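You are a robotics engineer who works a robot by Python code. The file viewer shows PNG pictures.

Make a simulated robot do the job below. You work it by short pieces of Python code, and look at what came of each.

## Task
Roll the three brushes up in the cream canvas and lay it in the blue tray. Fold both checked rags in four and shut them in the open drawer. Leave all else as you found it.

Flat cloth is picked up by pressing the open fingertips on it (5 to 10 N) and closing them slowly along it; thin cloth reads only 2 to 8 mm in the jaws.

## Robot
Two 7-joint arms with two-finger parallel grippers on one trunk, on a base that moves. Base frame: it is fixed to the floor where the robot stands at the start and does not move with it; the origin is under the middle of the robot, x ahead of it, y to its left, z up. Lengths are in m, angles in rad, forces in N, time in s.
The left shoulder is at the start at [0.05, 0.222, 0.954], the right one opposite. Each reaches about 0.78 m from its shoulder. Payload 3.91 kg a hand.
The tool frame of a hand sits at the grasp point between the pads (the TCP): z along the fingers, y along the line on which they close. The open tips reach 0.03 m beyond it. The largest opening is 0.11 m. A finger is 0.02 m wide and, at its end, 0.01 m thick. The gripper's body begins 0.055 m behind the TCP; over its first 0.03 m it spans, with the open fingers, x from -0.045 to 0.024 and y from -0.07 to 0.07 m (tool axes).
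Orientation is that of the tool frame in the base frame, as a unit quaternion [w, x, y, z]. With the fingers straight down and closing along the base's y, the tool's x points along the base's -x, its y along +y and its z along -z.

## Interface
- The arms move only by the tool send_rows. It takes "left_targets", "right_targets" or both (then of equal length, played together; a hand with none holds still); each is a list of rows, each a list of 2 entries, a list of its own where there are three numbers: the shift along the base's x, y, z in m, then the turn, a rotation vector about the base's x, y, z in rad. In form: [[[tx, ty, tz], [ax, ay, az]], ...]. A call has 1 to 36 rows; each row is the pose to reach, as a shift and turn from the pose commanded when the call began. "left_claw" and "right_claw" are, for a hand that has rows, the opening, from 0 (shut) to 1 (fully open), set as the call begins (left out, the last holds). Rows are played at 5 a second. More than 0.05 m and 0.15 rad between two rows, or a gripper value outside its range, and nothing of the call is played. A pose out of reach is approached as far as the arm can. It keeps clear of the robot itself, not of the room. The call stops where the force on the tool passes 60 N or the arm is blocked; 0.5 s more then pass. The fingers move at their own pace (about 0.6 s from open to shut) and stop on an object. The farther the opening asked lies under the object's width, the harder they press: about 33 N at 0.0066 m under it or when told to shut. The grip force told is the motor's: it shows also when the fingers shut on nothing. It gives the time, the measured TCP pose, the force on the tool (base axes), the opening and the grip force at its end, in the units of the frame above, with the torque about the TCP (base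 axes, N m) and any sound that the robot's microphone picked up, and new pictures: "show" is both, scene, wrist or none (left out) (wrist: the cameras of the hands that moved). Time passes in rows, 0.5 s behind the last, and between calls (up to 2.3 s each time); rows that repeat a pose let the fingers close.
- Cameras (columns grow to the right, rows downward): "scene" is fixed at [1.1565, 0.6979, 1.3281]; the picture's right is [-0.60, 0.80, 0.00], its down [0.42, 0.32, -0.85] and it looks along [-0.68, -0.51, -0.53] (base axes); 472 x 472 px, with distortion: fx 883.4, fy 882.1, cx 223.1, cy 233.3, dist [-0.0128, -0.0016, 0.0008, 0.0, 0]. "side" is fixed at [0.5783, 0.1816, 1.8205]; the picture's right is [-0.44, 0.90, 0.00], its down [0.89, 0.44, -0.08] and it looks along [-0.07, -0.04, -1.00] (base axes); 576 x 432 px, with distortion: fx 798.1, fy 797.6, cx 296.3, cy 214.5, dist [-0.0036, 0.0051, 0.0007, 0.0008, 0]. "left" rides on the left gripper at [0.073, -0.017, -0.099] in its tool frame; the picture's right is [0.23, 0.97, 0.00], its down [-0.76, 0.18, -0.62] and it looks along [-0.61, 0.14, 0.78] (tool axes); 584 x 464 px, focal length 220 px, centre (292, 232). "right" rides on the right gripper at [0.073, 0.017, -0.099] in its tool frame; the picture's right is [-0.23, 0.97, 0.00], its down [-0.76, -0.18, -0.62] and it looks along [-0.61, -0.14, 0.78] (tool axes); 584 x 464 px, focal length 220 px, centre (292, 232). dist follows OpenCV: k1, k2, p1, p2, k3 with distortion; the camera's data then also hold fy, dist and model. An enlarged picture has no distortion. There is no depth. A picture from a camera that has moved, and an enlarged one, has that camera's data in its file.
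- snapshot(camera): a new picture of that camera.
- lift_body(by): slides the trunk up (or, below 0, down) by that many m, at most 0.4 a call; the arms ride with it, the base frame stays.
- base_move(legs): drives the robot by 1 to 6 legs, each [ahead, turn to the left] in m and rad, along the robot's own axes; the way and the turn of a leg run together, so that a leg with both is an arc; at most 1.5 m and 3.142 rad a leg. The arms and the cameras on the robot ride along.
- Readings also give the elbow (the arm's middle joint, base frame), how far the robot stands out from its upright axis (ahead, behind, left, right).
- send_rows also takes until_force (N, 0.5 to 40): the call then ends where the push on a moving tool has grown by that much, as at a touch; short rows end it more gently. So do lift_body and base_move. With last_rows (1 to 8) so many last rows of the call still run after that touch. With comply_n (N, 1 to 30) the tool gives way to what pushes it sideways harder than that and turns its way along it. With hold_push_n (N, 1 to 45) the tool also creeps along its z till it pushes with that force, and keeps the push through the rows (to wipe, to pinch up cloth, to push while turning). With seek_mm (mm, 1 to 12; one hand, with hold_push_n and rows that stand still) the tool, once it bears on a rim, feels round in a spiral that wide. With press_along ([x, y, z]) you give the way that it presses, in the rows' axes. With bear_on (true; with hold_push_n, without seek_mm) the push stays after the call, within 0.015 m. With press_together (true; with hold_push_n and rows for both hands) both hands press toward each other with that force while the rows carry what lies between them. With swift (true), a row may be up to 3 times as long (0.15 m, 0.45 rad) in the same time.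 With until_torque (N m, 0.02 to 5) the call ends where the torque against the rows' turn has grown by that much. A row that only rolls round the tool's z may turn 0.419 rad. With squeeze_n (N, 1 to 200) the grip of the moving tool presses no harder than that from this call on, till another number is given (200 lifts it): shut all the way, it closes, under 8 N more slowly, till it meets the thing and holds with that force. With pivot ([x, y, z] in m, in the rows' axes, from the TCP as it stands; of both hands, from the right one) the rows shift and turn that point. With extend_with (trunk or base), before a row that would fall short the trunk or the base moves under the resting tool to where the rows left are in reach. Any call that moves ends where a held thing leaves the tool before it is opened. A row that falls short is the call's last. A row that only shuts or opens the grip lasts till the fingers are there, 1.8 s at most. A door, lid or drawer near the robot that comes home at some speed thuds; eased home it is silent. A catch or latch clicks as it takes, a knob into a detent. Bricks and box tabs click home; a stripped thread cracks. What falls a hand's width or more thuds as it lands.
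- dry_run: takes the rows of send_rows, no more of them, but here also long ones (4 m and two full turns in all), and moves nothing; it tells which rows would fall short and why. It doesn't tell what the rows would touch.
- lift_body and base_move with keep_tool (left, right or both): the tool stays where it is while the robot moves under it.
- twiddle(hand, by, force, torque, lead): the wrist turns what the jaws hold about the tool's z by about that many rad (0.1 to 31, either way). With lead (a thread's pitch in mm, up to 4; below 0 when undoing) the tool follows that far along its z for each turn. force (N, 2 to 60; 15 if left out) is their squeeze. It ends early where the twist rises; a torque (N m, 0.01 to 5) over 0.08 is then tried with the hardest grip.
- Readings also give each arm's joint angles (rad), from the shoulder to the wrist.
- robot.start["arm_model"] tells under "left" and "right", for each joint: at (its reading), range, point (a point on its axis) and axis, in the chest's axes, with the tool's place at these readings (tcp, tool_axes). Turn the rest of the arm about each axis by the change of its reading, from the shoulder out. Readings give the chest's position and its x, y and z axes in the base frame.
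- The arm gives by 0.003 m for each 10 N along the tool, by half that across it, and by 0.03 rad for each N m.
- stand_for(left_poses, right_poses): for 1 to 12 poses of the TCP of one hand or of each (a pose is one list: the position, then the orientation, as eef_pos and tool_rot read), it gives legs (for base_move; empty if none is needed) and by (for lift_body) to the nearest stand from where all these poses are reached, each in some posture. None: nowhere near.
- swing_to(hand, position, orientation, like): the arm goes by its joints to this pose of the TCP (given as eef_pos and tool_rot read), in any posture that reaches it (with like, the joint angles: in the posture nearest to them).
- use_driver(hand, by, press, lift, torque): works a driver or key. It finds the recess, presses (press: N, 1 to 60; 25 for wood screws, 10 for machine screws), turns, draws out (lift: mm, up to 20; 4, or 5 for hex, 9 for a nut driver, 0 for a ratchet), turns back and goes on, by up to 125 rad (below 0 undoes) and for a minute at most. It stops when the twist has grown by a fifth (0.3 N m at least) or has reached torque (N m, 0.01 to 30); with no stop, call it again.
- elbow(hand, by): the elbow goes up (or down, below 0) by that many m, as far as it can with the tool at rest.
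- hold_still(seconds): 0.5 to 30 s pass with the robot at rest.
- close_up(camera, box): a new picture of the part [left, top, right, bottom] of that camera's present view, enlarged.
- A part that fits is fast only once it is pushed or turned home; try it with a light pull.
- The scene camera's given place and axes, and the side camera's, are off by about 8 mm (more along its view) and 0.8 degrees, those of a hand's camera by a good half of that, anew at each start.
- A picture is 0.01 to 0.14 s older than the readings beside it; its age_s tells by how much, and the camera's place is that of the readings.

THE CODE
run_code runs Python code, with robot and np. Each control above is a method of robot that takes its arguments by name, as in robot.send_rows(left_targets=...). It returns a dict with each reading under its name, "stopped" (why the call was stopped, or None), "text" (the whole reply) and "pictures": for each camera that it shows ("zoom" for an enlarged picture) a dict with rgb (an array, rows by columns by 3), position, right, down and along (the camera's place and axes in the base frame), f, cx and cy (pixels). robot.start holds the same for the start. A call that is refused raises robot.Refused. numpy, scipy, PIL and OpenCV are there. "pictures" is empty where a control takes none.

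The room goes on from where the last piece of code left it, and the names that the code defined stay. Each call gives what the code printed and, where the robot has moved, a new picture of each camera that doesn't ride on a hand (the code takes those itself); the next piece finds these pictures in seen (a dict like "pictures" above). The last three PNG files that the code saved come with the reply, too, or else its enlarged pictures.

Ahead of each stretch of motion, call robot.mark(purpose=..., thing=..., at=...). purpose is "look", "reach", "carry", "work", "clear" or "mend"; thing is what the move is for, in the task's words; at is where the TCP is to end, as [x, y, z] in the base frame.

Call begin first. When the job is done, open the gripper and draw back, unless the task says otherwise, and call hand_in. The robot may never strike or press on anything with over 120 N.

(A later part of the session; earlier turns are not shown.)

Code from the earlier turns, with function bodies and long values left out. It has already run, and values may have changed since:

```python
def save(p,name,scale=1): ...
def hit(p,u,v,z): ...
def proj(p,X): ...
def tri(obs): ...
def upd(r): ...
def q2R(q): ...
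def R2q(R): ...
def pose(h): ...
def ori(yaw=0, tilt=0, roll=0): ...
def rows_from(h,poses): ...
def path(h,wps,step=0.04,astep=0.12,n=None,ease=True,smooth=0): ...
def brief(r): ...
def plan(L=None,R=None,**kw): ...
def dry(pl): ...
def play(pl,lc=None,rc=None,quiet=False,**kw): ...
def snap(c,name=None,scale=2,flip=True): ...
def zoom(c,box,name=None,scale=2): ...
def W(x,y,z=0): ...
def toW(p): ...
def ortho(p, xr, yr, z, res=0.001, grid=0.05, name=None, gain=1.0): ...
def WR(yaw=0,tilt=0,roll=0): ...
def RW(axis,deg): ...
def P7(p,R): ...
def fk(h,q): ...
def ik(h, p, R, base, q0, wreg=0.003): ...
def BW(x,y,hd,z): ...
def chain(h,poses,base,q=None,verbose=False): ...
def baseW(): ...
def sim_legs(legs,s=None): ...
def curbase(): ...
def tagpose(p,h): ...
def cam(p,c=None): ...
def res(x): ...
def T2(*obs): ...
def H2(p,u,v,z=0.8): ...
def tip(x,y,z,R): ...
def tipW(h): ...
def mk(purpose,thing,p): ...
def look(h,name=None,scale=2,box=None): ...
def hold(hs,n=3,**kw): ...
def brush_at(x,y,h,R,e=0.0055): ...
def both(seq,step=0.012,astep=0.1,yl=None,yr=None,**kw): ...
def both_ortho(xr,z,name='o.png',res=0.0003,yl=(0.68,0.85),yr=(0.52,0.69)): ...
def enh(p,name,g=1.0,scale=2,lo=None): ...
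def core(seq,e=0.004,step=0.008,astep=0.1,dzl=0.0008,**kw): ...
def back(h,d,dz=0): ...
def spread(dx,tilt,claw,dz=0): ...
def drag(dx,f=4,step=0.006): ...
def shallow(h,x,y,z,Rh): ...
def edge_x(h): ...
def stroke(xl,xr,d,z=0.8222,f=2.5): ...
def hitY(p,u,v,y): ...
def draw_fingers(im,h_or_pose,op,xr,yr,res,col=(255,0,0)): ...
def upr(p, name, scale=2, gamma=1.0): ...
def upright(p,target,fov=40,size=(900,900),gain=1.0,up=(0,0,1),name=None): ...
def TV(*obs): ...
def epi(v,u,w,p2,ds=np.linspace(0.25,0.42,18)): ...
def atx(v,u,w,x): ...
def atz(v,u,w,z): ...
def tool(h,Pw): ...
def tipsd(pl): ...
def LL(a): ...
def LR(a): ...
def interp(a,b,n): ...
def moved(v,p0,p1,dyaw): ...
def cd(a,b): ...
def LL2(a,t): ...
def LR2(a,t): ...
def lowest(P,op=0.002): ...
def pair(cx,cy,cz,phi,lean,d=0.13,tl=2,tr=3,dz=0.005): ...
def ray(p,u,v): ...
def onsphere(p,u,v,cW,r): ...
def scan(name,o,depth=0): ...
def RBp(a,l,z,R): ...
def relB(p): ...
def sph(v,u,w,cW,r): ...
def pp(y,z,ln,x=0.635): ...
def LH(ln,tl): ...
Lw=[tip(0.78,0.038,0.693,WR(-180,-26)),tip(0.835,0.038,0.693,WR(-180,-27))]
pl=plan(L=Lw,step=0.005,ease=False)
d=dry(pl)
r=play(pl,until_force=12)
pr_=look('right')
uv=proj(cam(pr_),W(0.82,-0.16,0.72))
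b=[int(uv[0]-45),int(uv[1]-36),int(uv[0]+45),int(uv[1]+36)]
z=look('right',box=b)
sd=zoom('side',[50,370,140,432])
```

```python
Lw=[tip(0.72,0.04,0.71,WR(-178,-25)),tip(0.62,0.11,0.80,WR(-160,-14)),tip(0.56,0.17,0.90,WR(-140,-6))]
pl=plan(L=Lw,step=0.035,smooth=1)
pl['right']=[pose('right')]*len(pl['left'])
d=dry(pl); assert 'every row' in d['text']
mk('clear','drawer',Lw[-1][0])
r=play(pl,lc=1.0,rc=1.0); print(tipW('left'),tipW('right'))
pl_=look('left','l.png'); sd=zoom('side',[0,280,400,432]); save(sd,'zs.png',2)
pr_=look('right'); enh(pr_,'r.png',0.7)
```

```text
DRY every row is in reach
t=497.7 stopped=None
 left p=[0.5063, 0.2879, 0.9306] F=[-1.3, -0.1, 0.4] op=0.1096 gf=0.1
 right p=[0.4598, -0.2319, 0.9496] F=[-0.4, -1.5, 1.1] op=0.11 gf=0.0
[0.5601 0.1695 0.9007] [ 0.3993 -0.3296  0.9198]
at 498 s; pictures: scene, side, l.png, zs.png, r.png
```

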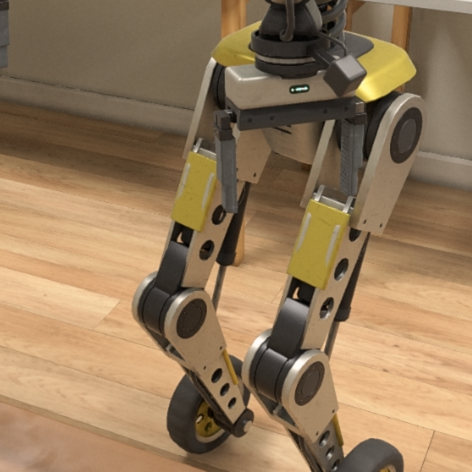

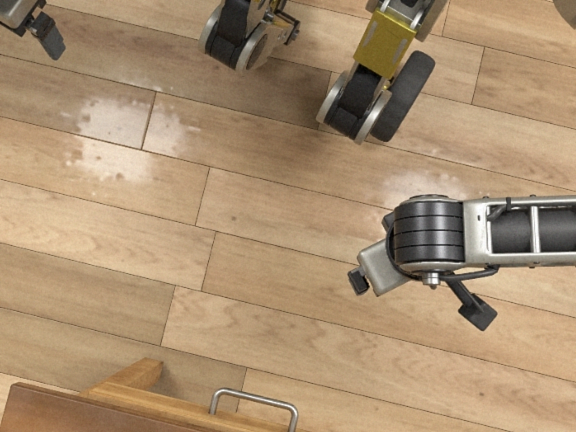

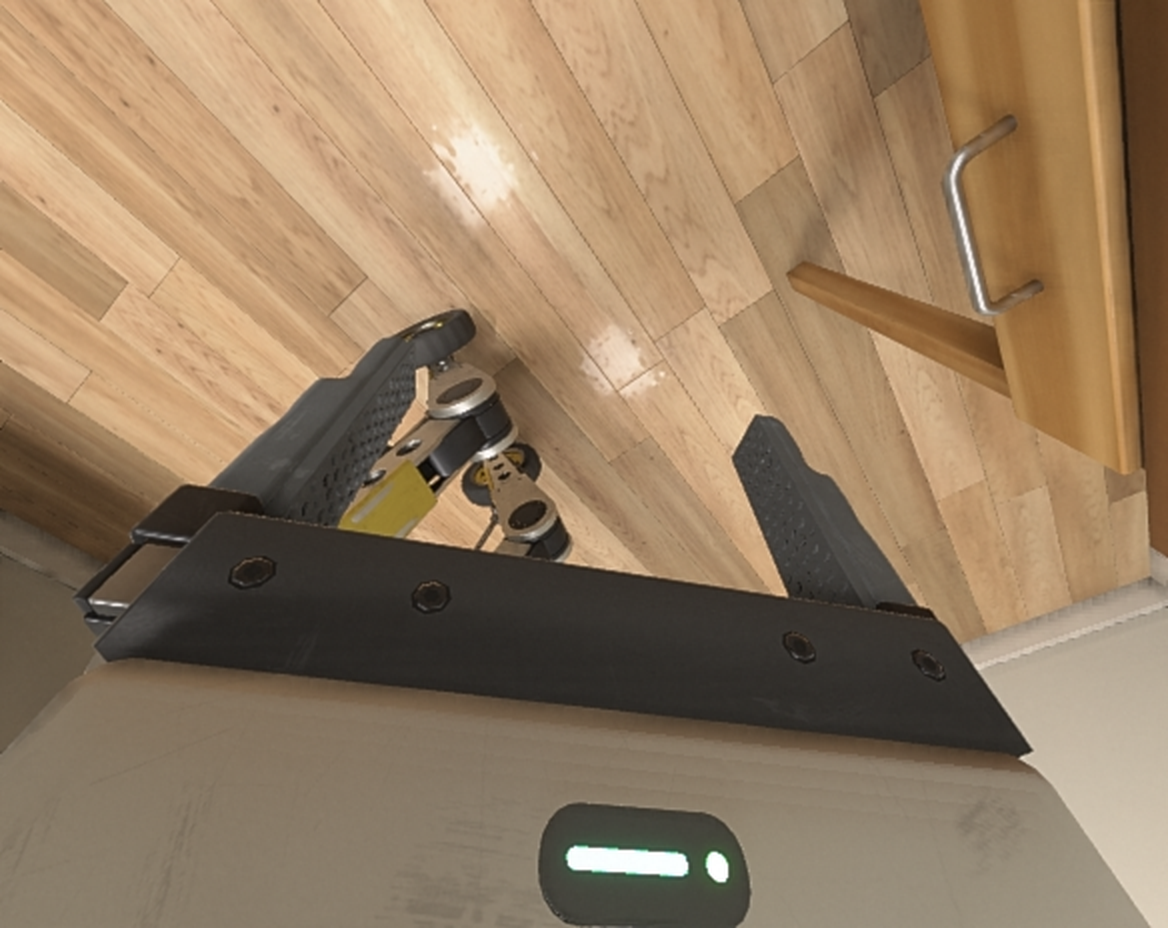

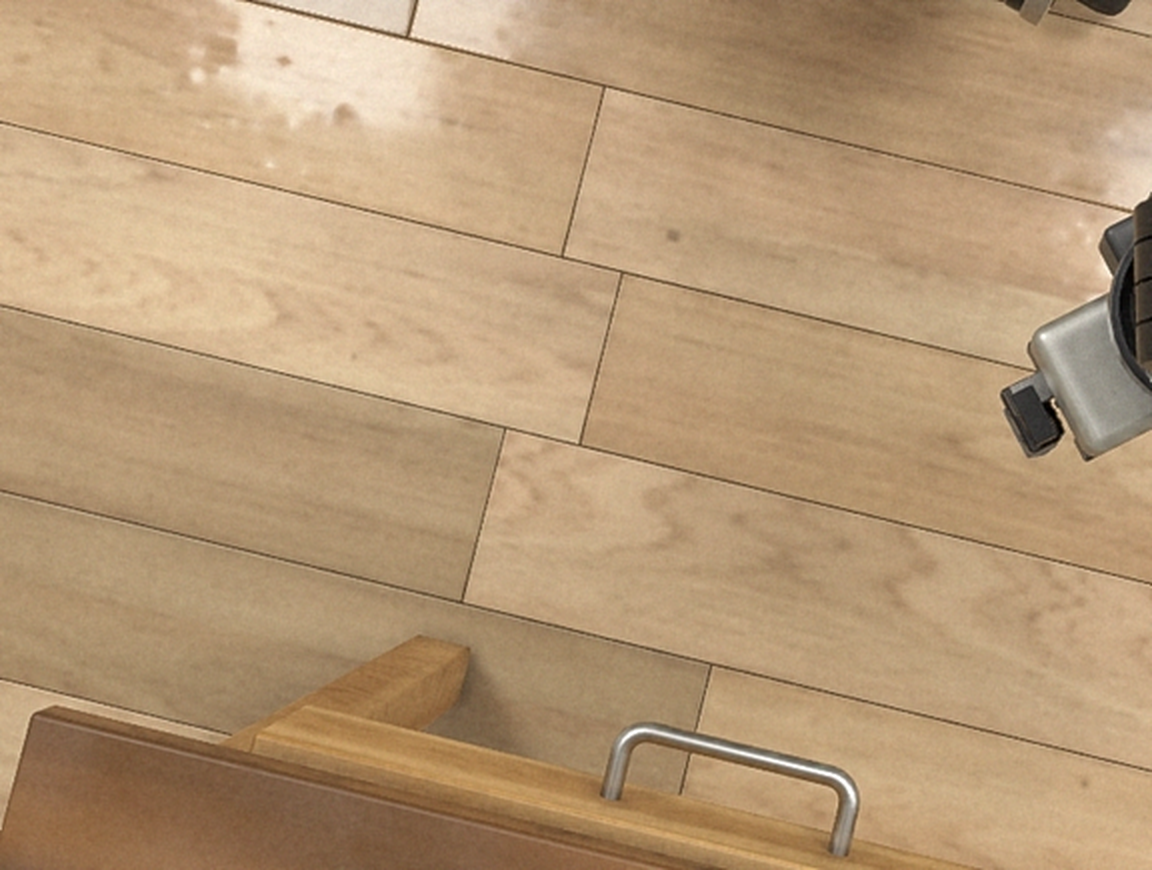

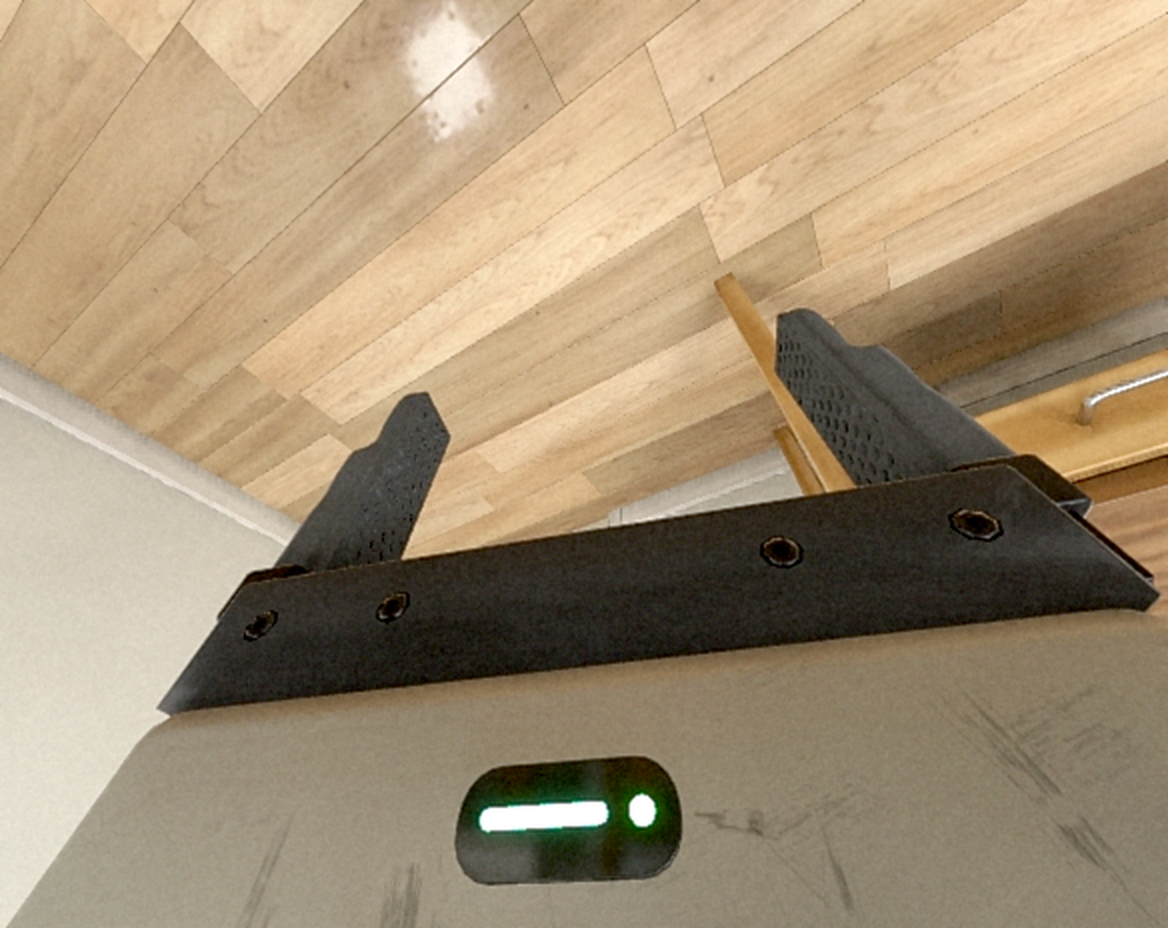

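Request:
hand_in()

```text
Handed in.
```

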